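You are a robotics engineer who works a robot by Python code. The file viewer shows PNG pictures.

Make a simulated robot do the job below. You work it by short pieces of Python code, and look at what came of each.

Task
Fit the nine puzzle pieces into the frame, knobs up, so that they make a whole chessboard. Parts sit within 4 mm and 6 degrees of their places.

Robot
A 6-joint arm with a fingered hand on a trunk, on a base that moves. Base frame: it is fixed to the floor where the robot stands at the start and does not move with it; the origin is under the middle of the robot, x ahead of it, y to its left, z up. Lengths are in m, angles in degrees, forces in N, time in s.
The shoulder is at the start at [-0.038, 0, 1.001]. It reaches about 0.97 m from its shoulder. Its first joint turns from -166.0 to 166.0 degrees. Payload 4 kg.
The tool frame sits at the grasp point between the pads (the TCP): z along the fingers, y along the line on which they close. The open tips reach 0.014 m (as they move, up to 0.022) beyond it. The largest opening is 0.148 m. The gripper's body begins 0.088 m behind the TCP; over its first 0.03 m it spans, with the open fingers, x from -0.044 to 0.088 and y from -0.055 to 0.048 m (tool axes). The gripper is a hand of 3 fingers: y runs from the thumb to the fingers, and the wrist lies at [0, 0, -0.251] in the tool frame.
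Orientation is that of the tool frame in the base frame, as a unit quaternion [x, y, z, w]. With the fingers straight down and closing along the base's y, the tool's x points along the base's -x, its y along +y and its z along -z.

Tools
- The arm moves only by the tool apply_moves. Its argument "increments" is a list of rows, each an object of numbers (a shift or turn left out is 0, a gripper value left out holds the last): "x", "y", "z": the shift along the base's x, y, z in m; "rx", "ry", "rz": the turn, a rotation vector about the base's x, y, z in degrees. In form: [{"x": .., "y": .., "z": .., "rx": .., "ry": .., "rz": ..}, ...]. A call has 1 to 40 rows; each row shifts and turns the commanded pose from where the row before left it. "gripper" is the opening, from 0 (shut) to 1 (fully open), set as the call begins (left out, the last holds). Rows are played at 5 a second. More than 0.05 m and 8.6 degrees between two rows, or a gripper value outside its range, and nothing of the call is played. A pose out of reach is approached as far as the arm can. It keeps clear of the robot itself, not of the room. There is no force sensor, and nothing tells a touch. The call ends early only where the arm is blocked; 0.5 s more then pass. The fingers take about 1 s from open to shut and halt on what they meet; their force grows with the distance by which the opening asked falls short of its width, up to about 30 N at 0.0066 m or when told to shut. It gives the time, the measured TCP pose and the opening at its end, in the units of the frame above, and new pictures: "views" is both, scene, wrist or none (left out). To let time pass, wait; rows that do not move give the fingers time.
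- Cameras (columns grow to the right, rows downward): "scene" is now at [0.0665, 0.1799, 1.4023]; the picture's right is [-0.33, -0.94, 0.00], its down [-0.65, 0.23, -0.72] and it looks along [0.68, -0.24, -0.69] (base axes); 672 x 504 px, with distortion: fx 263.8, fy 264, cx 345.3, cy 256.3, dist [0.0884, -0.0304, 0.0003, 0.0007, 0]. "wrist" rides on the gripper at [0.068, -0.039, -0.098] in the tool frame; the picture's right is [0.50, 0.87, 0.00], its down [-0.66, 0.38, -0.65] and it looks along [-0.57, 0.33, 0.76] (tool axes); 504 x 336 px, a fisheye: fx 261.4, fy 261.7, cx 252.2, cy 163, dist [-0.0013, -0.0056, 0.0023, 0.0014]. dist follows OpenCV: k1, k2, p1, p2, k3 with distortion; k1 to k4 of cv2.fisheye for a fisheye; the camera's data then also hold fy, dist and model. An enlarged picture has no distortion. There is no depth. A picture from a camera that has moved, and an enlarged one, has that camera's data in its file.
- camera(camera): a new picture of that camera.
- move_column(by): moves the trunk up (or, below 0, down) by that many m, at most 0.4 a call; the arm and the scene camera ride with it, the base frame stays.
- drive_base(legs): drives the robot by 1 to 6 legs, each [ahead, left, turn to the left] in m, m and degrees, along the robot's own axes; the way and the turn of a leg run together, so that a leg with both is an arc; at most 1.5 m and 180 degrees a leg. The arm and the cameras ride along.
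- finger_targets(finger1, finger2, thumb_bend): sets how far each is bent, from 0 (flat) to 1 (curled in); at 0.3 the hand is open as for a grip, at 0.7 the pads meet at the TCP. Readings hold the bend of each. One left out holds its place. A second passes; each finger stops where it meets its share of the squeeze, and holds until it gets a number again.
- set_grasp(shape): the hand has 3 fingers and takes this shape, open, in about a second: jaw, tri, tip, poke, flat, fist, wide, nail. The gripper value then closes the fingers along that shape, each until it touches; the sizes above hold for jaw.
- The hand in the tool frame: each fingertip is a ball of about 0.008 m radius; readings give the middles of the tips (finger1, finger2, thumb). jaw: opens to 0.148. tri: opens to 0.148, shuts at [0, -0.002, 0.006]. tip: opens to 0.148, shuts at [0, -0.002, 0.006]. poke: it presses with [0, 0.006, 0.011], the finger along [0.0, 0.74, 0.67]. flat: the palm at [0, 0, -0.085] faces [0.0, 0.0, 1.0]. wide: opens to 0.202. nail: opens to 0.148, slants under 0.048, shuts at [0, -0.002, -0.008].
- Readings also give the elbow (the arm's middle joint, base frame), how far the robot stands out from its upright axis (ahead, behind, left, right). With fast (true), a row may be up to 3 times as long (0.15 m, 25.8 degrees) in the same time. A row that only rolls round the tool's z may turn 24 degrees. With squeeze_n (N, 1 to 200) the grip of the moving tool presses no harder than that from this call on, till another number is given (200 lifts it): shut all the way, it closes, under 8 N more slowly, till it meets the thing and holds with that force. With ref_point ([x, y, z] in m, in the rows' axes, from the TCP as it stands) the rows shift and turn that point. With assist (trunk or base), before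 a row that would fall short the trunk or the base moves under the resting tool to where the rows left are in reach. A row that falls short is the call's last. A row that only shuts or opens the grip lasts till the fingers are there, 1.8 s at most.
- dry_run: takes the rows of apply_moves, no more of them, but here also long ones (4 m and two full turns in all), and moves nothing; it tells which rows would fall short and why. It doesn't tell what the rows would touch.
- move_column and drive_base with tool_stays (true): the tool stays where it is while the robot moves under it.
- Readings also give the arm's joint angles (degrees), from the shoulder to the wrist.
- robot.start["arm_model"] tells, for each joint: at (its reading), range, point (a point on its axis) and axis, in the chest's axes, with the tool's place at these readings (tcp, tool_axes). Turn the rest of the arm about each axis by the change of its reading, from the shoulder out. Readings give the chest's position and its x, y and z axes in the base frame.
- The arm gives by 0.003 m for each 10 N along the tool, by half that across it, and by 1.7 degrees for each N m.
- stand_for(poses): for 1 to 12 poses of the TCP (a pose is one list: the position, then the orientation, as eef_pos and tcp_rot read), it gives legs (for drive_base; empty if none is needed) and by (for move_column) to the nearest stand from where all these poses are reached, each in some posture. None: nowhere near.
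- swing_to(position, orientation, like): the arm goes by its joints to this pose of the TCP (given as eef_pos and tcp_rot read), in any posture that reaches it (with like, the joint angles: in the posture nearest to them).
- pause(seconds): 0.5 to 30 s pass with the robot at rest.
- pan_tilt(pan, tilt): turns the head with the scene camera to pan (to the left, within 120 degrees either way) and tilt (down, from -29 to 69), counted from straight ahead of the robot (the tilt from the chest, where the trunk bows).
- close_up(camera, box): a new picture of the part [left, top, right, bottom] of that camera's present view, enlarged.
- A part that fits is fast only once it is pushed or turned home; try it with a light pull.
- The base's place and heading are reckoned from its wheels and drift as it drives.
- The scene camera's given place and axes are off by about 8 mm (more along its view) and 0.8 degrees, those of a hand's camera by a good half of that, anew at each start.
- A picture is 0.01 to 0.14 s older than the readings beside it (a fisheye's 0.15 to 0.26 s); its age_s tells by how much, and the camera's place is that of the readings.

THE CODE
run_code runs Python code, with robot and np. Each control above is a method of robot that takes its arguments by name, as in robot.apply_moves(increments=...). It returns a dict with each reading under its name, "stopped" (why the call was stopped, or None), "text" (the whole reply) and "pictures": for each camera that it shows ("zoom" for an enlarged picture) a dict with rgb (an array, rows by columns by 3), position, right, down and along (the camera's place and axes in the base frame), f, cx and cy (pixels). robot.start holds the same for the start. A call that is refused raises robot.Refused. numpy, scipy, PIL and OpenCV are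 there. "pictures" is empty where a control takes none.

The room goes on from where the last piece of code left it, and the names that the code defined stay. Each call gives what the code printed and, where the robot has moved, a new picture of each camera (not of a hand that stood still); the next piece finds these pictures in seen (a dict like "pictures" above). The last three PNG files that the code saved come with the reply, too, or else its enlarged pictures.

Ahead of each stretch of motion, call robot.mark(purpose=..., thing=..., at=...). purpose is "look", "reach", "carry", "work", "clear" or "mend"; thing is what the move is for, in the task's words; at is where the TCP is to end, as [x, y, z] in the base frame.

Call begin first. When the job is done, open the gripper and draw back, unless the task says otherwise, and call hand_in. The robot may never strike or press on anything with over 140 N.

Request:
begin()

```text
The code runs in /workdir/runs/start0.
time: 0.0
eef_pos: [0.3096, -0.1546, 1.0933]
tcp_rot: [0.0, 1.0, 0.0, 0.0]
opening: 0.148
shape: jaw
bend: [0.3, 0.3, 0.3]
fingertips: [[0.0713, 0.0414, 0.0056], [-0.071, 0.0408, 0.0062], [-0.0001, -0.0817, 0.0063]]
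joint angles: [29.5, -10.8, 0.0, 102.3, 5.6, 78.7, -120.1]
elbow: [0.0084, 0.0179, 1.3724]
trunk travel left (down, up): [-0.15, 0.167]
robot x, y, heading: [-0.0011, -0.0007, -0.1]
stands out: [0.392, 0.316, 0.356, 0.26]
chest position: [-0.0673, 0.0004, 1.0064]
chest axes: [[0.9806, 0.0, -0.196], [0.0, 1.0, 0.0], [0.196, 0.0, 0.9806]]
head pan, tilt: [-19.6, 43.8]
at 0 s; pictures: scene, wrist
```

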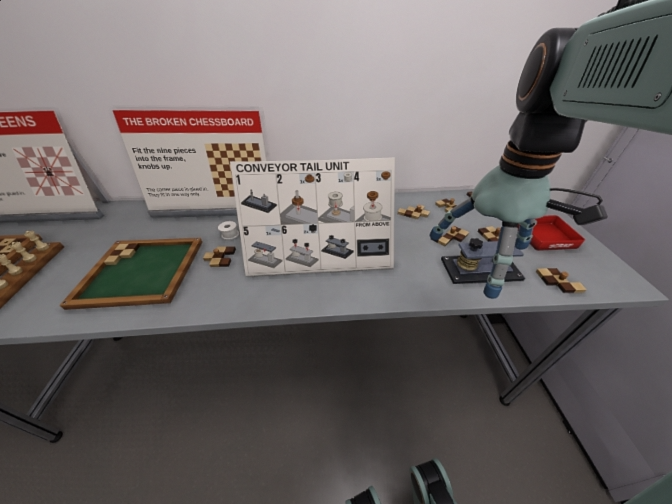

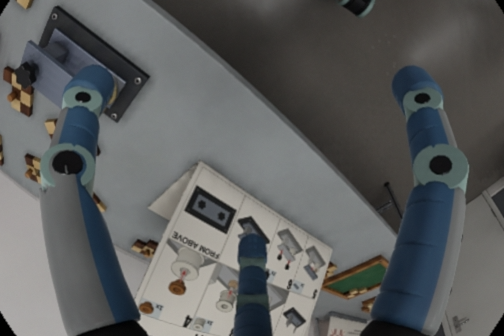

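```python
print(robot.start.keys())
for k,v in robot.start.items():
    if k not in('pictures','text'): print(k,v)
for c,p in robot.start['pictures'].items():
    print(c,{k:v for k,v in p.items() if k!='rgb'})
from PIL import Image
def save(p,name): Image.fromarray(p['rgb']).save(name)
a=robot.close_up(camera='scene',box=[40,200,260,330]); save(a['pictures']['zoom'],'a.png')
print(a['text'])
print({k:v for k,v in a['pictures']['zoom'].items() if k!='rgb'}, a['pictures']['zoom']['rgb'].shape)
b=robot.close_up(camera='scene',box=[385,170,625,330]); save(b['pictures']['zoom'],'b.png')
c=robot.close_up(camera='scene',box=[100,100,280,230]); save(c['pictures']['zoom'],'c.png')
```

```text
dict_keys(['stopped', 'text', 'time', 'eef_pos', 'tcp_rot', 'opening', 'shape', 'bend', 'fingertips', 'joint angles', 'elbow', 'trunk travel left (down, up)', 'robot x, y, heading', 'stands out', 'chest position', 'chest axes', 'head pan, tilt', 'pictures', 'arm_model'])
stopped None
time 0.0
eef_pos [0.3096, -0.1546, 1.0933]
tcp_rot [0.0, 1.0, 0.0, 0.0]
opening 0.148
shape jaw
bend [0.3, 0.3, 0.3]
fingertips [[0.0713, 0.0414, 0.0056], [-0.071, 0.0408, 0.0062], [-0.0001, -0.0817, 0.0063]]
joint angles [29.5, -10.8, 0.0, 102.3, 5.6, 78.7, -120.1]
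elbow [0.0084, 0.0179, 1.3724]
trunk travel left (down, up) [-0.15, 0.167]
robot x, y, heading [-0.0011, -0.0007, -0.1]
stands out [0.392, 0.316, 0.356, 0.26]
chest position [-0.0673, 0.0004, 1.0064]
chest axes [[0.9806, 0.0, -0.196], [0.0, 1.0, 0.0], [0.196, 0.0, 0.9806]]
head pan, tilt [-19.6, 43.8]
arm_model {'at': [29.46, -10.81, 0.0, 102.25, 5.64, 78.73, -120.08], 'range': [[-164.0, 164.0], [-84.0, 118.0], [0.0, 0.0], [2.0, 147.0], [-164.0, 164.0], [-115.0, 115.0], [-172.0, 172.0]], 'point': [[0.03, 0.0, -0.1675], [0.03, 0.0, 0.0], [0.0117, 0.0104, 0.1103], [0.0014, 0.0162, 0.3749], [0.0985, -0.0387, 0.4101], [0.303, -0.1542, 0.4042], [0.3168, -0.1542, 0.3355]], 'axis': [[0.0, 0.0, -1.0], [0.4918, 0.8707, 0.0], [0.0, 0.0, 0.0], [0.4918, 0.8707, 0.0], [0.8704, -0.4916, -0.0252], [0.4916, 0.8653, 0.0982], [0.196, 0.0, -0.9806]], 'slides': [False, False, False, False, False, False, False], 'tcp': [0.3522, -0.1542, 0.1584], 'tool_axes': [[-0.9806, 0.0, -0.196], [0.0, 1.0, 0.0], [0.196, 0.0, -0.9806]]}
scene {'position': array([0.0665, 0.1799, 1.4023]), 'right': array([-0.3346, -0.9423,  0.    ]), 'down': array([-0.6521,  0.2315, -0.722 ]), 'along': array([ 0.6803, -0.2416, -0.6919]), 'f': 263.8, 'cx': 345.3, 'cy': 256.3, 'fy': 264.0, 'dist': array([ 0.0884, -0.0304,  0.0003,  0.0007,  0.    ]), 'model': 'radial', 'age_s': 0.023}
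wrist {'position': array([ 0.2415, -0.1929,  1.1905]), 'right': array([-0.5005,  0.8657,  0.0009]), 'down': array([0.655 , 0.378 , 0.6543]), 'along': array([ 0.5661,  0.328 , -0.7563]), 'f': 261.4, 'cx': 252.2, 'cy': 163.0, 'fy': 261.7, 'dist': array([-0.0013, -0.0056,  0.0023,  0.0014]), 'model': 'fisheye', 'age_s': 0.248}
3.30 times; it has an f, cx and cy of its own
{'position': array([0.0665, 0.1799, 1.4023]), 'right': array([-0.3346, -0.9423,  0.    ]), 'down': array([-0.6521,  0.2315, -0.722 ]), 'along': array([ 0.6803, -0.2416, -0.6919]), 'f': 869.7, 'cx': 949.3, 'cy': 224.7, 'age_s': 0.023} (506, 672, 3)
at 0 s; pictures: a.png, b.png, c.png
```

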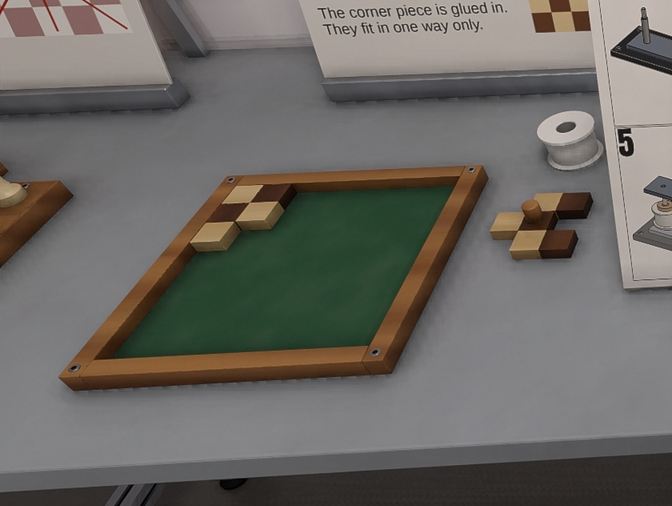

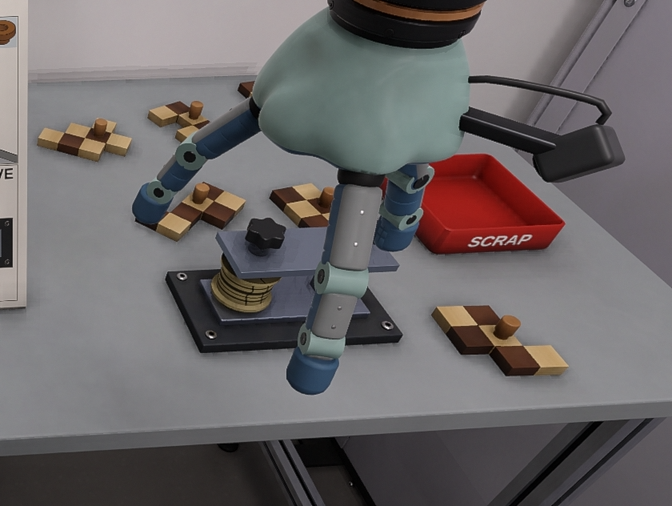

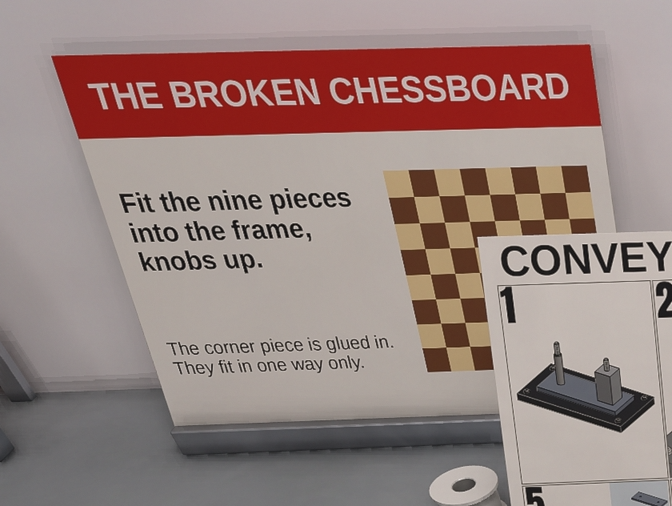

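```python
import cv2, os
print(os.getcwd())
def zoom(cam,box,name=None):
    r=robot.close_up(camera=cam,box=box); p=r['pictures']['zoom']
    if name: save(p,name)
    return p
w1=zoom('wrist',[0,0,180,220],'a.png')
w2=zoom('wrist',[90,150,270,330],'b.png')
w3=zoom('wrist',[270,200,450,336],'c.png')
```

```text
/workdir/runs/start0
at 0 s; pictures: a.png, b.png, c.png
```

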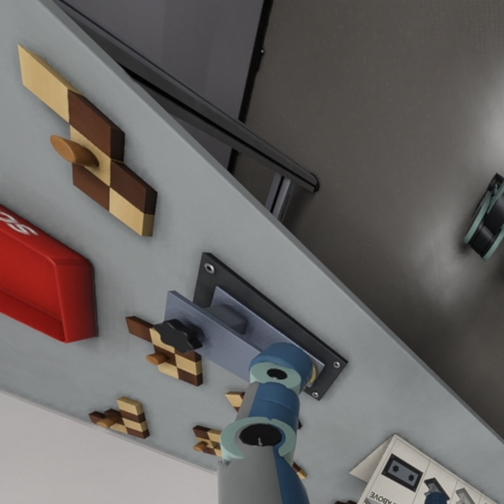

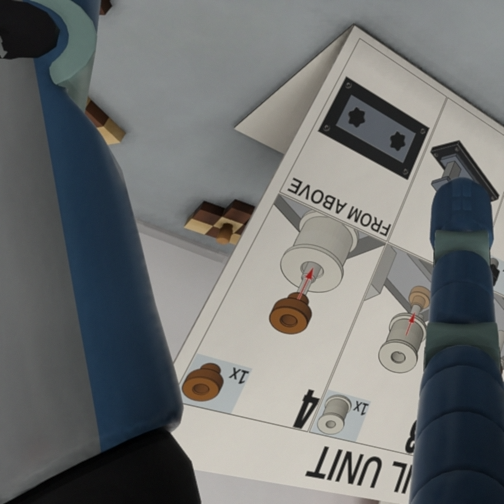

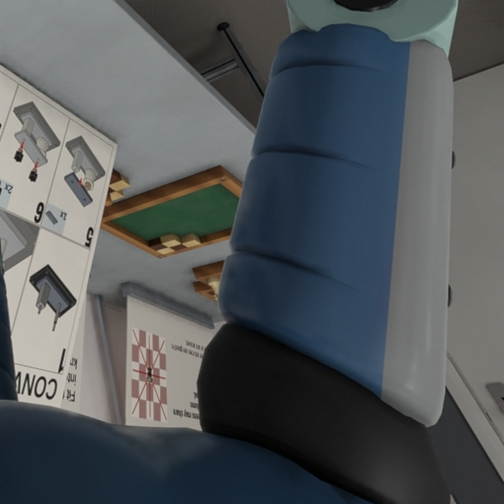

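```python
def ray(p,u,v):
    f=p['f']; fy=p.get('fy',f)
    if 'dist' in p and p.get('model')=='fisheye':
        K=np.array([[f,0,p['cx']],[0,fy,p['cy']],[0,0,1.]])
        xd=(u-p['cx'])/f; yd=(v-p['cy'])/fy; td=np.hypot(xd,yd); k=p['dist']; t=td
        for _ in range(20): t=td/(1+k[0]*t**2+k[1]*t**4+k[2]*t**6+k[3]*t**8)
        s=np.sin(t)/max(td,1e-9); d=np.array([xd*s,yd*s,np.cos(t)])
    elif 'dist' in p:
        K=np.array([[f,0,p['cx']],[0,fy,p['cy']],[0,0,1.]])
        x,y=cv2.undistortPointsIter(np.array([[[u,v]]],float),K,np.array(p['dist']),None,None,(3,100,1e-10))[0,0]; d=np.array([x,y,1])
    else: d=np.array([(u-p['cx'])/f,(v-p['cy'])/fy,1])
    R=np.array([p['right'],p['down'],p['along']]).T
    d=R@d
    return np.array(p['position']),d/np.linalg.norm(d)
def onz(p,u,v,z):
    o,d=ray(p,u,v); return o+d*(z-o[2])/d[2]
def tri(obs):
    A=np.zeros((3,3));b=np.zeros(3);rs=[]
    for p,u,v in obs:
        o,d=ray(p,u,v); M=np.eye(3)-np.outer(d,d); A+=M;b+=M@o; rs.append((o,M))
    X=np.linalg.solve(A,b); return X,[round(float(np.linalg.norm(M@(X-o))),4) for o,M in rs]
def proj(p,X):
    X=np.atleast_2d(X); R=np.array([p['right'],p['down'],p['along']])
    c=(X-p['position'])@R.T; f=p['f']; fy=p.get('fy',f)
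    if p.get('model')=='fisheye':
        r=np.hypot(c[:,0],c[:,1]); t=np.arctan2(r,c[:,2]); k=p['dist']
        td=t*(1+k[0]*t**2+k[1]*t**4+k[2]*t**6+k[3]*t**8); s=td/np.maximum(r,1e-9)
        x=c[:,0]*s;y=c[:,1]*s
    else:
        x=c[:,0]/c[:,2];y=c[:,1]/c[:,2]
        if 'dist' in p:
            k1,k2,p1,p2,k3=p['dist']; r2=x*x+y*y; g=1+k1*r2+k2*r2**2+k3*r2**3
            x,y=x*g+2*p1*x*y+p2*(r2+2*x*x), y*g+p1*(r2+2*y*y)+2*p2*x*y
    return np.c_[x*f+p['cx'],y*fy+p['cy']]
np.set_printoptions(precision=4,suppress=True)
sb=b['pictures']['zoom']; sa=a['pictures']['zoom']
print({k:v for k,v in w1.items() if k!='rgb'})
for s,w in [((388,325),(210,268)),((210,334),(337,364)),((182,276),(316,395)),((508,321),(57,143))]:
    print(tri([(sb,*s),(w1,*w)]))
print(tri([(sa,471,170),(w3,112,220)]),tri([(sa,375,352),(w3,221,176)]))
```

```text
{'position': array([ 0.2415, -0.1929,  1.1905]), 'right': array([-0.5005,  0.8657,  0.0009]), 'down': array([0.655 , 0.378 , 0.6543]), 'along': array([ 0.5661,  0.328 , -0.7563]), 'f': 203.1, 'cx': 435.3, 'cy': 435.3, 'age_s': 0.248}
(array([ 0.3926, -0.4487,  0.8402]), [0.006, 0.006])
(array([ 0.4296, -0.2683,  0.8576]), [0.0061, 0.0061])
(array([ 0.4988, -0.2846,  0.8664]), [0.0074, 0.0074])
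(array([ 0.3653, -0.5988,  0.8128]), [0.0004, 0.0004])
(array([0.7832, 0.3874, 0.8905]), [0.0, 0.0]) (array([0.6138, 0.4593, 0.8674]), [0.0048, 0.0048])
at 0 s; pictures: none, as the robot has not moved
```

```python
def topview(p,x0,x1,y0,y1,z,res=0.001):
    # rows: x decreasing downward ; cols: y decreasing to right
    xs=np.arange(x1,x0,-res); ys=np.arange(y1,y0,-res)
    X,Y=np.meshgrid(xs,ys,indexing='ij')
    P=np.c_[X.ravel(),Y.ravel(),np.full(X.size,z)]
    uv=proj(p,P).astype(np.float32)
    behind=((P-p['position'])@p['along'])<0.02
    uv[behind]=-10
    return cv2.remap(p['rgb'],uv[:,0].reshape(X.shape),uv[:,1].reshape(X.shape),cv2.INTER_CUBIC)
def grid(im,x0,x1,y0,y1,res,step=0.1):
    im=im.copy()
    for x in np.arange(np.ceil(x0/step)*step,x1,step):
        r=int(round((x1-x)/res)); cv2.line(im,(0,r),(im.shape[1],r),(0,255,255),1); cv2.putText(im,'%.2f'%x,(2,r-2),0,0.4,(255,255,0),1)
    for y in np.arange(np.ceil(y0/step)*step,y1,step):
        c=int(round((y1-y)/res)); cv2.line(im,(c,0),(c,im.shape[0]),(0,255,255),1); cv2.putText(im,'%.2f'%y,(c+2,12),0,0.4,(255,255,0),1)
    return im
S0=robot.start['pictures']['scene']
im=topview(S0,0.1,1.4,-1.0,1.1,0.83,0.002)
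Image.fromarray(grid(im,0.1,1.4,-1.0,1.1,0.002,0.2)).save('a.png')
for n,uv in dict(fl=(59,379),fr=(390,364),br=(484,166),bl=(225,177)).items(): print(n,onz(sa,*uv,0.845))
```

```text
fl [0.683  0.6992 0.845 ]
fr [0.6124 0.457  0.845 ]
br [0.8492 0.3939 0.845 ]
bl [0.9164 0.6331 0.845 ]
at 0 s; pictures: a.png
```

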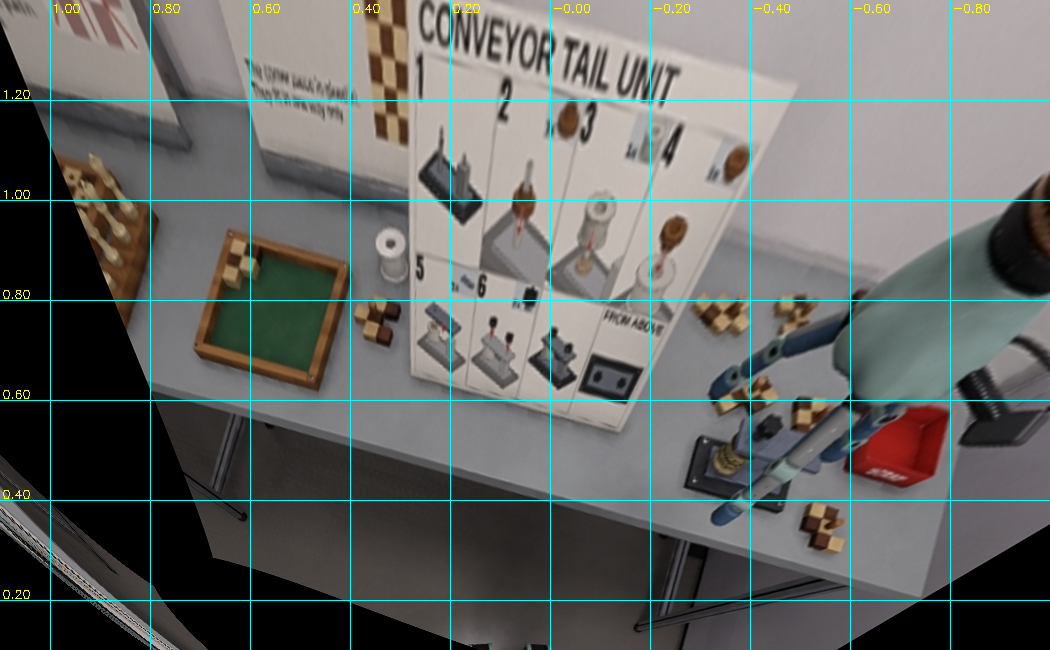

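```python
from scipy.spatial.transform import Rotation as Rot
def Rdown(yaw): return Rot.from_euler('z',yaw,degrees=True)*Rot.from_quat([0,1,0,0])
def pose(p,yaw): return [float(x) for x in p]+[float(x) for x in Rdown(yaw).as_quat()]
for name,ps in dict(frame=[(0.9,0.62,0.86),(0.85,0.41,0.86),(0.63,0.47,0.86),(0.69,0.68,0.86)],
                    far=[(0.8,-0.63,0.86)],right=[(0.8,-0.63,0.86),(0.77,-0.34,0.86),(0.34,-0.55,0.86)],
                    both=[(0.76,0.55,0.86),(0.6,-0.38,0.86)],behind=[(0.85,-0.05,0.86)]).items():
    r=robot.stand_for(poses=[pose(p,0) for p in ps]); print(name,r['text'])
# card corners
for uv in [(231,162),(395,157),(245,275),(395,267)]: print(uv,onz(S0,*uv,0.83))
z1=zoom('scene',[330,440,480,504],'a.png')
z2=zoom('scene',[390,185,490,260],'b.png')
z3=zoom('scene',[0,190,110,320],'c.png')
```

```text
frame legs: [[0.45, 0.3, 0.0]]
by: 0.0
far legs: [[0.375, -0.375, 0.0]]
by: -0.1
right legs: [[0.375, -0.3, 0.0]]
by: -0.1
both legs: [[0.45, 0.15, 0.0], [0.0, 0.0, -15.0]]
by: 0.0
behind legs: [[0.375, 0.0, 0.0]]
by: 0.0
(231, 162) [1.4327 0.2799 0.83  ]
(395, 157) [ 1.227 -0.498  0.83 ]
(245, 275) [0.6527 0.2792 0.83  ]
(395, 267) [ 0.5357 -0.1448  0.83  ]
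at 0 s; pictures: scene, wrist, a.png, b.png, c.png
```

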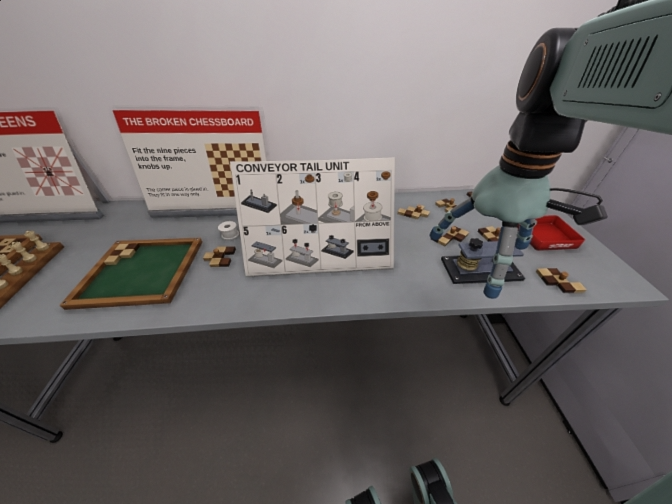

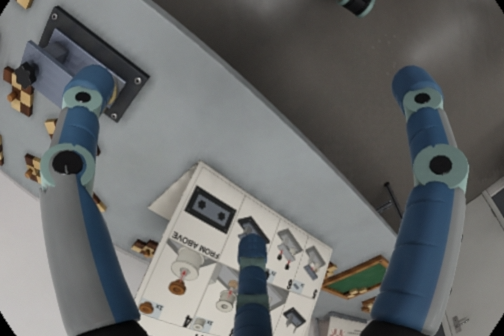

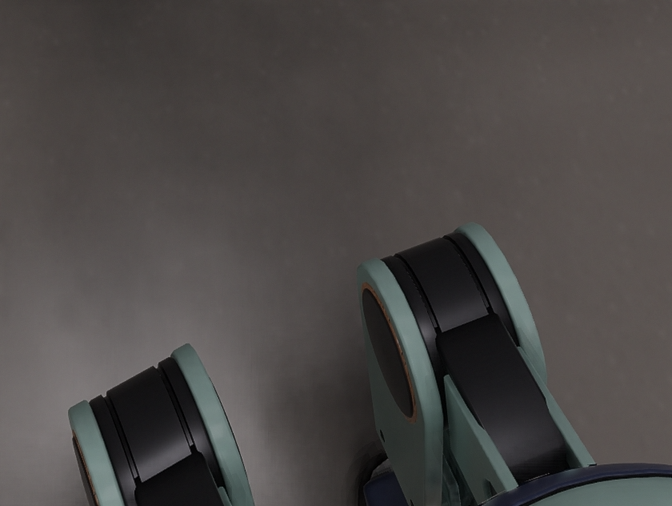

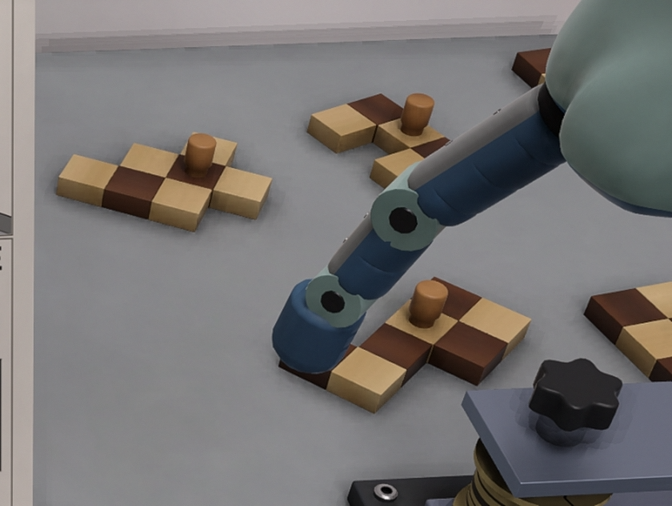

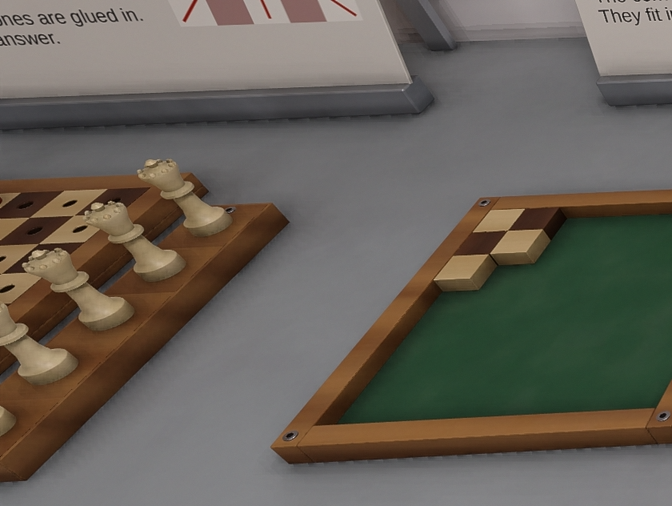

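```python
print(tri([(z1,430,300),(w1,490,215)]))
robot.mark(purpose='look',thing='table edge and own trunk',at=[0.31,-0.155,1.093])
r=robot.pan_tilt(pan=-45,tilt=69); print(r['text'])
S1=r['pictures']['scene']; print({k:v for k,v in S1.items() if k!='rgb'})
```

```text
(array([ 0.1036, -0.0993,  0.3819]), [0.019, 0.019])
time: 1.2
eef_pos: [0.3096, -0.1546, 1.0933]
tcp_rot: [0.0, 1.0, 0.0, 0.0]
opening: 0.148
shape: jaw
bend: [0.3, 0.3, 0.3]
fingertips: [[0.0713, 0.0414, 0.0056], [-0.071, 0.0408, 0.0062], [-0.0001, -0.0817, 0.0063]]
joint angles: [29.5, -10.8, 0.0, 102.3, 5.6, 78.7, -120.1]
elbow: [0.0084, 0.0179, 1.3724]
trunk travel left (down, up): [-0.15, 0.167]
robot x, y, heading: [-0.0011, -0.0007, -0.1]
stands out: [0.392, 0.316, 0.345, 0.26]
chest position: [-0.0673, 0.0004, 1.0064]
chest axes: [[0.9806, 0.0, -0.196], [0.0, 1.0, 0.0], [0.196, 0.0, 0.9806]]
head pan, tilt: [-39.9, 63.7]
cut short: leg 1
{'position': array([0.0332, 0.1671, 1.3747]), 'right': array([-0.6414, -0.7672,  0.    ]), 'down': array([-0.688 ,  0.5752, -0.4424]), 'along': array([ 0.3395, -0.2838, -0.8968]), 'f': 263.8, 'cx': 345.3, 'cy': 256.3, 'fy': 264.0, 'dist': array([ 0.0884, -0.0304,  0.0003,  0.0007,  0.    ]), 'model': 'radial', 'age_s': 0.025}
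at 1 s; pictures: scene, wrist
```

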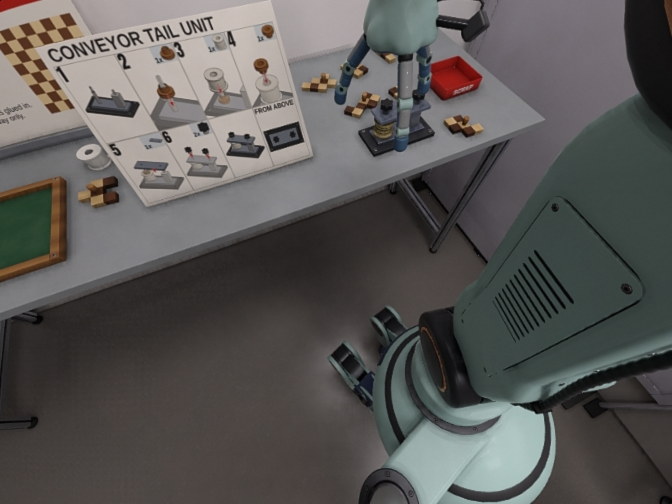

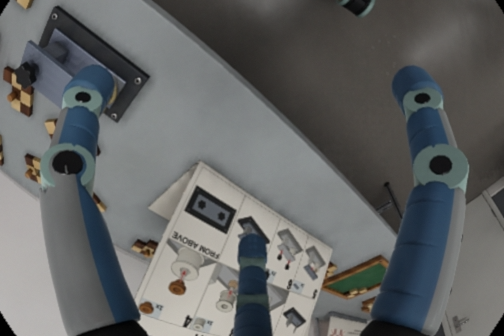

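```python
for z in (0.9,0.84,0.8,0.7,0.6):
    print(z,[onz(S1,*uv,z)[:2].round(3).tolist() for uv in [(385,358),(374,390),(380,440),(410,328),(555,440),(540,490)]])
print('knee',tri([(S1,388,318),(S0,428,478)]),tri([(S1,388,318),(w1,490,215)]))
for z in (0.3,0.4,0.5): print(z,onz(S1,340,343,z),onz(S1,382,308,z))
print('legs',[onz(S1,*uv,0).round(3) for uv in [(433,250),(391,192),(35,422),(37,317)]],[onz(S0,*uv,0).round(3) for uv in [(505,403),(55,438)]])
z1=zoom('scene',[320,280,580,504],'a.png')
z2=zoom('scene',[370,100,560,280],'b.png')
```

```text
0.9 [[0.026, 0.087], [0.003, 0.133], [-0.048, 0.169], [0.033, 0.02], [-0.204, -0.025], [-0.221, 0.041]]
0.84 [[0.025, 0.077], [-0.0, 0.129], [-0.058, 0.17], [0.033, 0.001], [-0.234, -0.05], [-0.253, 0.025]]
0.8 [[0.024, 0.07], [-0.003, 0.126], [-0.065, 0.17], [0.033, -0.011], [-0.254, -0.066], [-0.275, 0.014]]
0.7 [[0.023, 0.054], [-0.009, 0.119], [-0.082, 0.17], [0.033, -0.042], [-0.304, -0.106], [-0.328, -0.013]]
0.6 [[0.021, 0.037], [-0.015, 0.111], [-0.099, 0.171], [0.033, -0.073], [-0.354, -0.147], [-0.382, -0.039]]
knee (array([ 0.1136, -0.107 ,  0.3484]), [0.0068, 0.0068]) (array([ 0.0997, -0.1056,  0.4011]), [0.0103, 0.0103])
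0.3 [0.1658 0.0831 0.3   ] [ 0.1608 -0.1367  0.3   ]
0.4 [0.1535 0.0909 0.4   ] [ 0.149  -0.1085  0.4   ]
0.5 [0.1412 0.0988 0.5   ] [ 0.1371 -0.0802  0.5   ]
legs [array([ 0.258, -0.686,  0.   ]), array([ 0.722, -0.798,  0.   ]), array([0.798, 1.242, 0.   ]), array([1.276, 1.117, 0.   ])] [array([ 0.248, -0.686,  0.   ]), array([0.799, 1.25 , 0.   ])]
at 1 s; pictures: a.png, b.png
```

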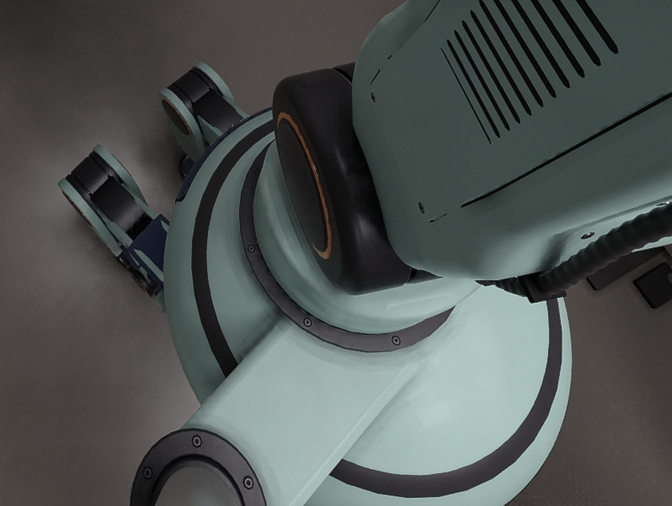

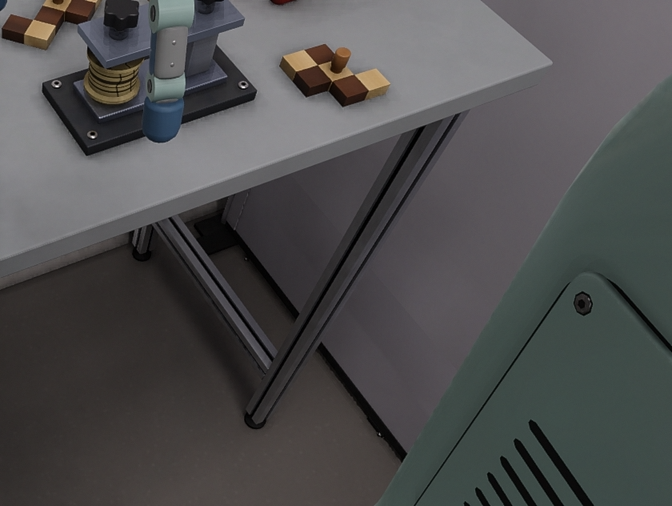

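```python
ZT=0.83
e1=onz(S0,3,337,ZT); e2=onz(S0,668,299,ZT); e3=onz(S1,543,119,ZT); print(e1,e2,e3)
TH=np.degrees(np.arctan2((e1-e2)[1],(e1-e2)[0]))-90; print(TH)
nd=np.array([np.cos(np.radians(TH)),np.sin(np.radians(TH))]); nt=np.array([-nd[1],nd[0]]); D0=e2[:2]@nd
def dt(P): P=np.asarray(P); return np.array([P[:2]@nd-D0,P[:2]@nt]).round(3)
def xy(d,t): return nd*(d+D0)+nt*t
print('D0',D0)
print('behind card',dt(onz(w2,228,235,ZT+0.025)), 'card rear foot',dt(onz(w2,235,127,ZT)),'card front foot',dt(onz(w2,354,24,ZT)))
print('card front foot scene',dt(onz(S0,395,267,ZT)),dt(onz(S0,245,275,ZT)), tri([(S0,395,267),(w2,354,24)]))
X,e=tri([(S0,395,157),(w2,150,440)]);print('card top',X,dt(X),e)
X,e=tri([(S0,395,157),(S1,271,0)]);print('card top',X,dt(X),e)
X,e=tri([(S0,231,162),(S1,37,47)]);print('card top L',X,dt(X),e)
for n,(u,v) in dict(A=(201,143),B=(418,101),C=(430,290)).items(): print(n,dt(onz(z2 if False else zoom('scene',[0,0,10,10]) if False else S0,0,0,ZT)) if False else '')
for n,uv in dict(p1=(222,251),p3=(420,208),p4=(454,200),p6=(456,231),p7=(497,230),p8=(564,275)).items(): print(n,dt(onz(S0,*uv,ZT+0.025)))
```

```text
[0.6405 0.8016 0.83  ] [ 0.2077 -0.7397  0.83  ] [ 0.2124 -0.73    0.83  ]
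-15.683303848641074
D0 0.39996816268066454
behind card [0.531 0.126] card rear foot [0.369 0.033] card front foot [0.165 0.032]
card front foot scene [0.155 0.005] [0.153 0.445] (array([ 0.517 , -0.129 ,  0.8621]), [0.0059, 0.0059])
card top [ 0.6474 -0.1593  1.1155] [0.266 0.022] [0.0004, 0.0004]
card top [ 0.6833 -0.1793  1.0974] [0.306 0.012] [0.0013, 0.0013]
card top L [0.7664 0.2303 1.1093] [0.276 0.429] [0.0009, 0.0009]
A 
B 
C 
p1 [0.233 0.522]
p3 [ 0.422 -0.137]
p4 [ 0.464 -0.277]
p6 [ 0.28  -0.217]
p7 [ 0.275 -0.348]
p8 [ 0.074 -0.427]
at 1 s; pictures: none, as the robot has not moved
```

```python
S1z=[zoom('scene',bx) for bx in ([280,40,400,130],[400,60,520,150],[0,150,150,280])]
robot.mark(purpose='look',thing='puzzle pieces',at=[0.31,-0.155,1.24])
r=robot.move_column(by=0.15); print(r['text'])
S2=robot.camera(camera='scene')['pictures']['scene']; print({k:v for k,v in S2.items() if k!='rgb'})
for i,p in enumerate(S1z): save(p,'abc'[i]+'.png')
```

```text
time: 3.6
eef_pos: [0.3071, -0.1538, 1.2423]
tcp_rot: [0.0, 1.0, 0.0, 0.0]
opening: 0.148
shape: jaw
bend: [0.3, 0.3, 0.3]
fingertips: [[0.0713, 0.0414, 0.0056], [-0.071, 0.0408, 0.0062], [-0.0001, -0.0817, 0.0063]]
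joint angles: [28.1, -8.9, 0.0, 106.1, 2.7, 77.9, -118.6]
elbow: [0.0085, 0.0077, 1.5297]
trunk travel left (down, up): [-0.3, 0.017]
robot x, y, heading: [-0.0012, -0.0007, -0.1]
stands out: [0.39, 0.26, 0.345, 0.26]
chest position: [-0.0453, 0.0009, 1.155]
chest axes: [[0.9952, 0.0, -0.0977], [0.0, 1.0, 0.0], [0.0977, 0.0, 0.9952]]
head pan, tilt: [-39.9, 63.7]
{'position': array([0.0193, 0.1671, 1.5269]), 'right': array([-0.6415, -0.7671, -0.0009]), 'down': array([-0.6874,  0.5753, -0.4433]), 'along': array([ 0.3406, -0.2838, -0.8964]), 'f': 263.8, 'cx': 345.3, 'cy': 256.3, 'fy': 264.0, 'dist': array([ 0.0884, -0.0304,  0.0003,  0.0007,  0.    ]), 'model': 'radial', 'age_s': 0.04}
at 4 s; pictures: scene, wrist, a.png, b.png, c.png
```

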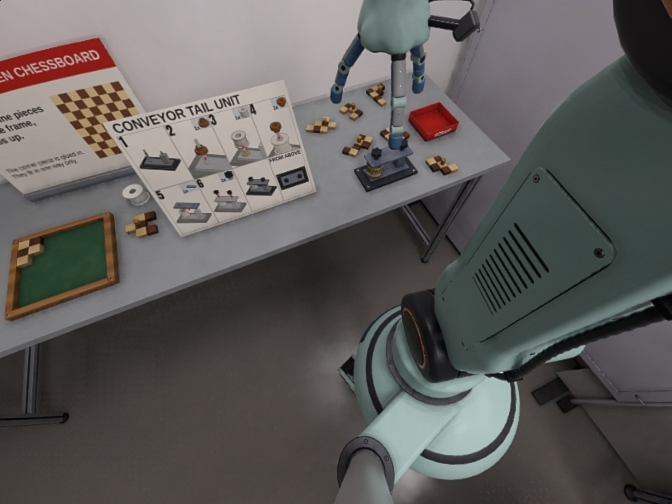

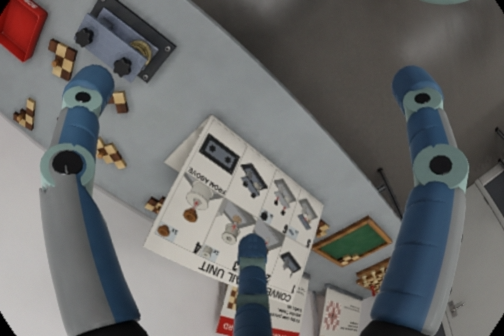

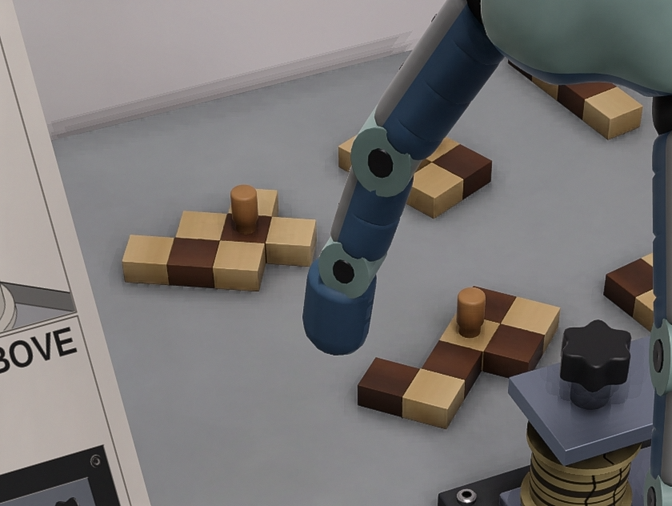

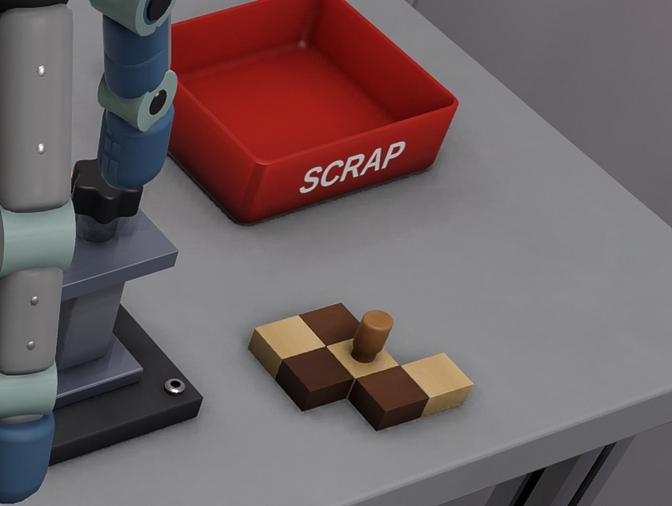

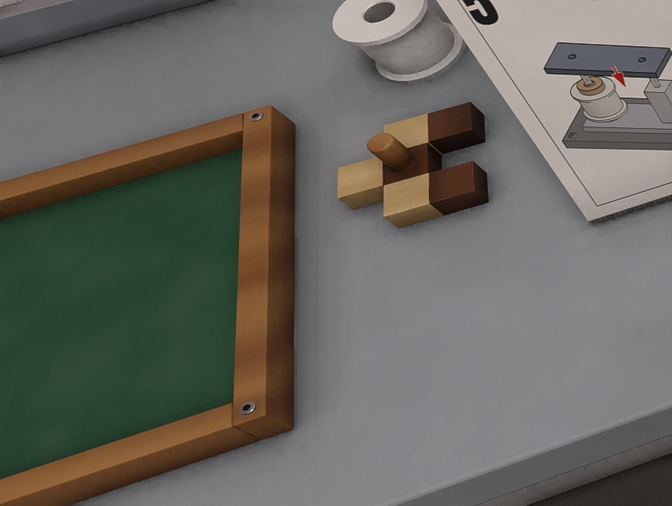

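```python
S2a=zoom('scene',[298,75,410,159],'a.png')
S2b=zoom('scene',[365,110,477,194],'b.png')
S2c=zoom('scene',[0,195,165,325],'c.png')
```

```text
at 4 s; pictures: a.png, b.png, c.png
```

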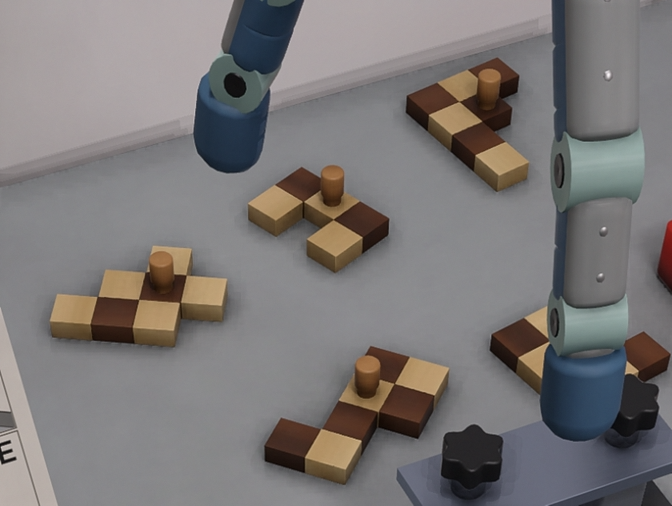

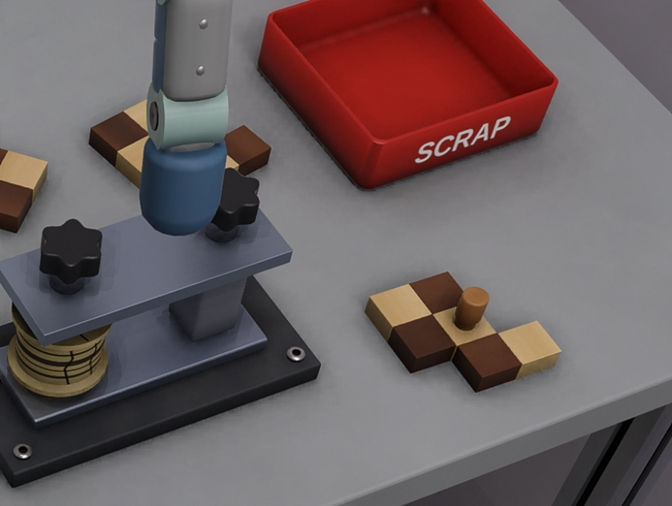

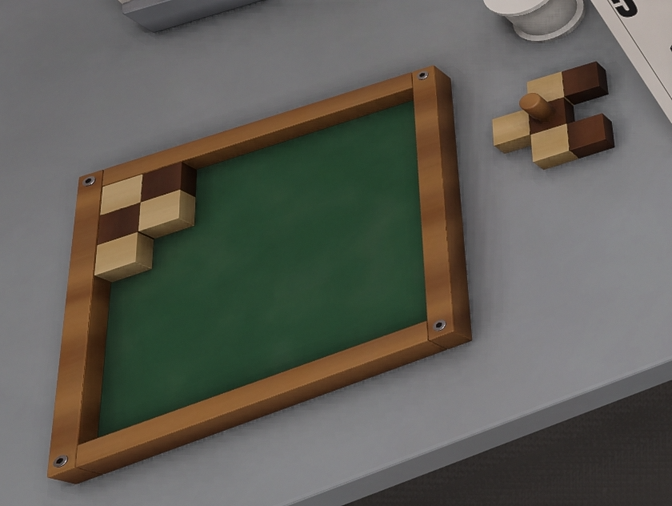

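```python
W2a=zoom('wrist',[10,30,130,170],'a.png')
W2b=zoom('wrist',[120,170,200,240],'b.png')
W2c=zoom('wrist',[290,190,400,300],'c.png')
```

```text
at 4 s; pictures: a.png, b.png, c.png
```

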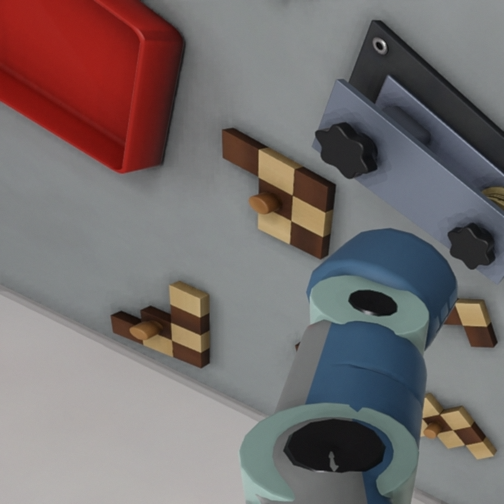

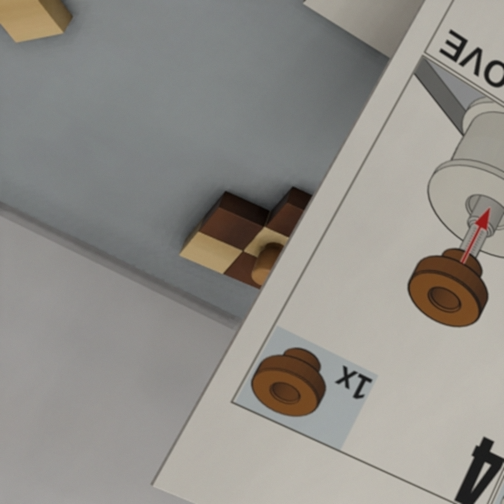

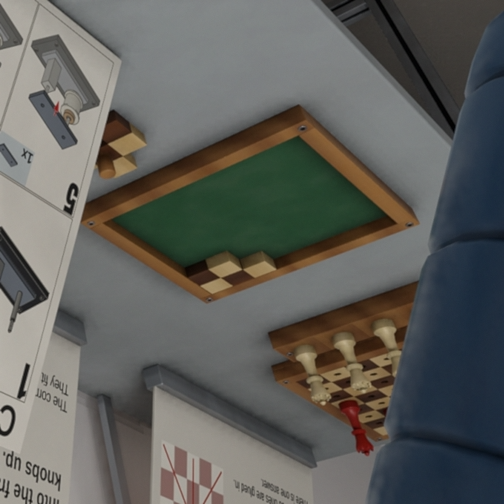

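```python
print(tri([(S1z[2],256,116),(S2c,422,75),(sa,471,170)]))
print(tri([(S1z[2],247,407),(S2c,439,325),(sa,375,352)]))
print(tri([(S2c,89,181),(sa,231,180)]),tri([(S2c,61,461),(sa,74,367)]))
print(tri([(S1z[1],174,386),(S2b,295,353)]))
print(tri([(S1z[1],473,384),(S2b,561,350)]))
print(tri([(S1z[0],123,259),(S2a,52,320)]))
print(tri([(S1z[0],446,402),(S2a,345,461)]))
print('w',tri([(S2c,422,75),(W2c,91,223)]),tri([(S2c,439,325),(W2c,303,128)]),tri([(S2c,89,181),(W2c,210,298)]),tri([(S2b,295,353),(W2a,380,45)]))
im=topview(S2a,0.5,0.9,-0.75,-0.25,0.85,0.0006); Image.fromarray(im).save('a.png')
im=topview(S2c,0.55,0.95,0.25,0.75,0.85,0.0006); Image.fromarray(im).save('b.png')
im=np.hstack([topview(W2a,0.45,0.65,-0.6,-0.4,0.85,0.0005),topview(S2b,0.25,0.45,-0.63,-0.43,0.85,0.0005),topview(W2b,0.8,1.0,-0.2,0.0,0.85,0.0005)]); Image.fromarray(im).save('c.png')
```

```text
(array([0.8247, 0.4004, 0.8615]), [0.0006, 0.0013, 0.0012])
(array([0.6071, 0.4591, 0.8675]), [0.0007, 0.0016, 0.0012])
(array([0.9034, 0.625 , 0.8483]), [0.0014, 0.0014]) (array([0.6803, 0.6839, 0.8549]), [0.0016, 0.0016])
(array([ 0.3749, -0.4234,  0.8589]), [0.0008, 0.0008])
(array([ 0.2844, -0.5407,  0.8551]), [0.0009, 0.0009])
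(array([ 0.7579, -0.2652,  0.8577]), [0.0007, 0.0007])
(array([ 0.5586, -0.3277,  0.8531]), [0.0008, 0.0008])
w (array([0.8203, 0.3989, 0.8741]), [0.0069, 0.0069]) (array([0.607 , 0.4594, 0.8746]), [0.0051, 0.0051]) (array([0.8756, 0.6099, 0.8765]), [0.006, 0.006]) (array([ 0.3918, -0.4494,  0.8288]), [0.002, 0.002])
at 4 s; pictures: a.png, b.png, c.png
```

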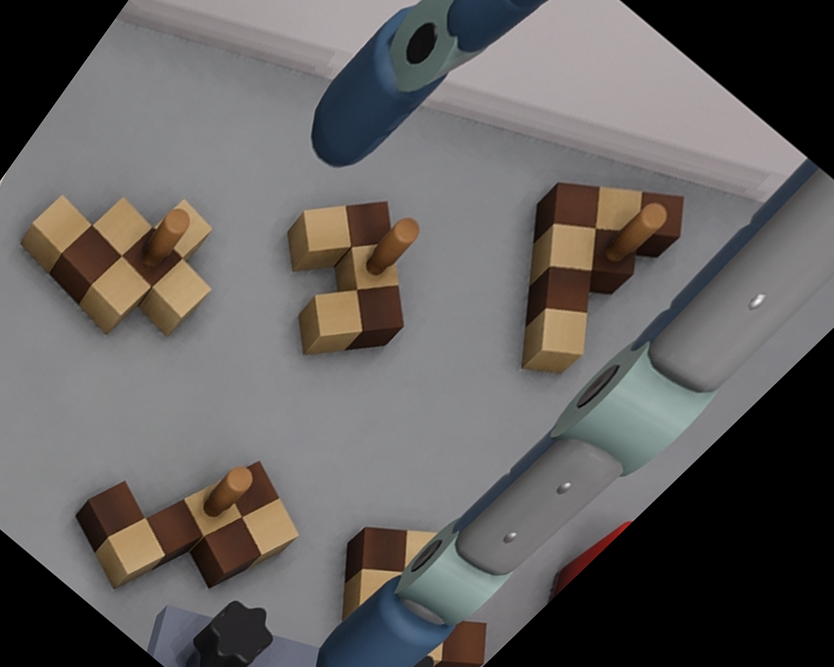

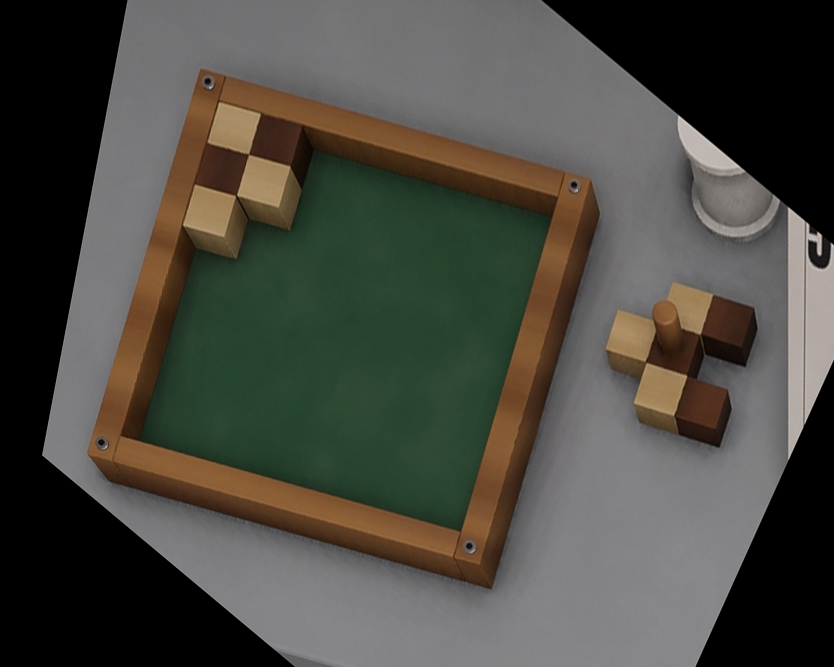

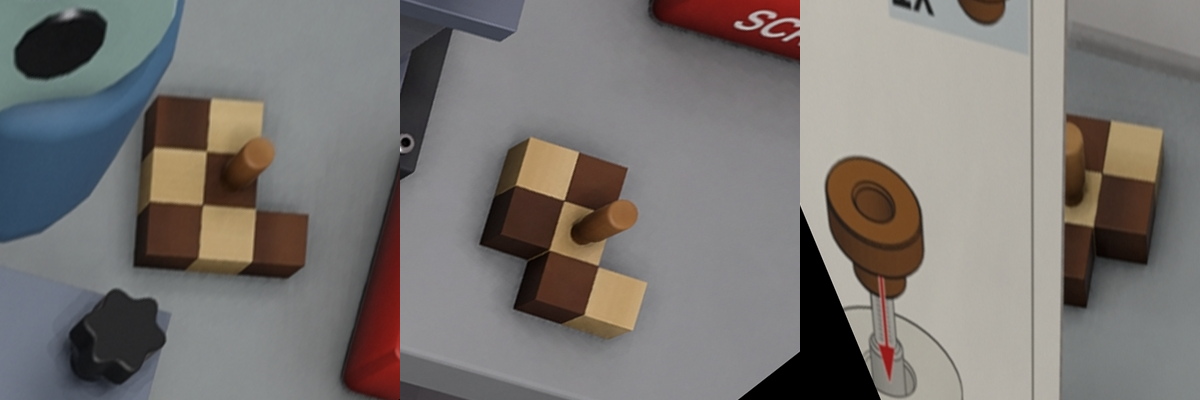

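```python
ZT=0.845
e1=onz(S0,3,337,ZT); e2=onz(S0,668,299,ZT); e3=onz(S2,510,160,ZT); e4=onz(S2,0,352,ZT); print(e1,e2,e3,e4)
TH=-15.6
nd=np.array([np.cos(np.radians(TH)),np.sin(np.radians(TH))]); nt=np.array([-nd[1],nd[0]]); D0=np.mean([e[:2]@nd for e in (e1,e2,e3,e4)]); print(D0,[e[:2]@nd for e in (e1,e2,e3,e4)])
state=r
def leg_to(d,t,heading=None):
    if heading is None: heading=TH
    x,y,h=state['robot x, y, heading']
    dl=xy(d,t)-np.array([x,y]); turn=heading-h
    a=np.radians(h+turn/2); v=np.array([[np.cos(a),np.sin(a)],[-np.sin(a),np.cos(a)]])@dl
    v=v/np.sinc(np.radians(turn/2)/np.pi)
    return [float(v[0]),float(v[1]),float(turn)]
lg=leg_to(-0.14,-0.2); print(lg)
robot.mark(purpose='look',thing='puzzle pieces behind the card',at=[0.44,-0.49,1.24])
robot.pan_tilt(pan=-5,tilt=54)
state=robot.drive_base(legs=[lg]); print(state['text'])
S3=state['pictures']['scene']; print(dt(state['robot x, y, heading']),{k:v for k,v in S3.items() if k!='rgb'})
```

```text
[0.6254 0.7853 0.845 ] [ 0.204  -0.7156  0.845 ] [ 0.2001 -0.7056  0.845 ] [0.6043 0.7268 0.845 ]
0.3873218562201176 [np.float64(0.3912330893272933), np.float64(0.3889664936936993), np.float64(0.3824636674224725), np.float64(0.38662417443700536)]
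[0.21985555863018602, -0.2313723148095187, -15.5]
time: 8.0
eef_pos: [0.44, -0.4936, 1.2423]
tcp_rot: [0.138, 0.99, 0.0, 0.0]
opening: 0.148
shape: jaw
bend: [0.3, 0.3, 0.3]
fingertips: [[0.0713, 0.0414, 0.0056], [-0.071, 0.0408, 0.0062], [-0.0001, -0.0817, 0.0063]]
joint angles: [28.1, -8.9, 0.0, 105.9, 2.7, 78.0, -118.6]
elbow: [0.1893, -0.2521, 1.5287]
trunk travel left (down, up): [-0.3, 0.017]
robot x, y, heading: [0.1855, -0.2561, -15.9]
stands out: [0.392, 0.26, 0.34, 0.26]
chest position: [0.1423, -0.2479, 1.1566]
chest axes: [[0.9572, -0.2719, -0.0991], [0.2733, 0.9619, 0.0003], [0.0952, -0.0273, 0.9951]]
head pan, tilt: [-5.1, 54.1]
[-0.14  -0.197] {'position': array([ 0.2874, -0.079 ,  1.5394]), 'right': array([-0.3573, -0.934 , -0.0002]), 'down': array([-0.7563,  0.2895, -0.5868]), 'along': array([ 0.5481, -0.2095, -0.8098]), 'f': 263.8, 'cx': 345.3, 'cy': 256.3, 'fy': 264.0, 'dist': array([ 0.0884, -0.0304,  0.0003,  0.0007,  0.    ]), 'model': 'radial', 'age_s': 0.034}
at 8 s; pictures: scene, wrist
```

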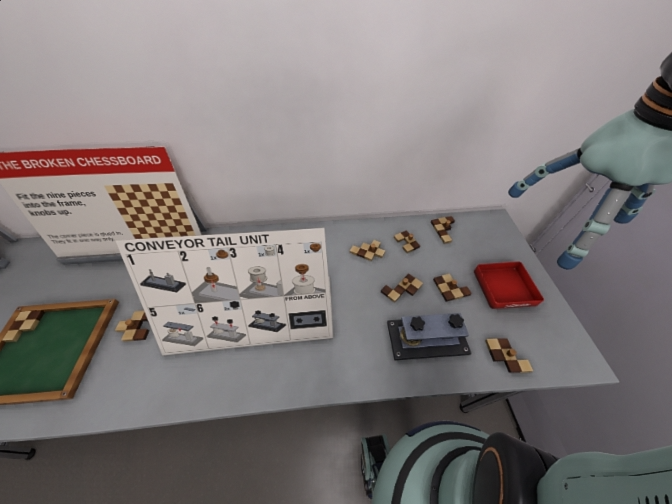

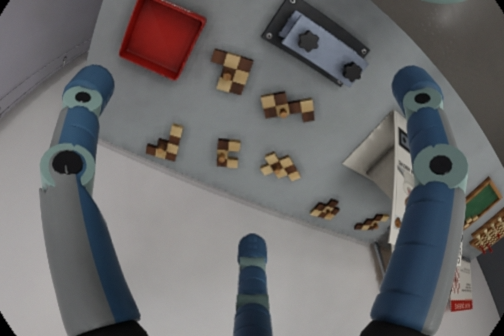

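```python
W3=seen['wrist']
W3a=zoom('wrist',[295,180,351,236],'a.png')
W3b=zoom('wrist',[343,193,399,249],'b.png')
W3c=zoom('wrist',[135,35,325,195])
S3a=zoom('scene',[345,205,485,310]); S3b=zoom('scene',[430,280,560,385])
im=np.hstack([topview(W3b,0.75,1.0,0.0,0.25,0.857,0.0005),topview(W3a,0.72,0.97,-0.2,0.05,0.857,0.0005)]); Image.fromarray(im).save('c.png')
```

```text
at 8 s; pictures: a.png, b.png, c.png
```

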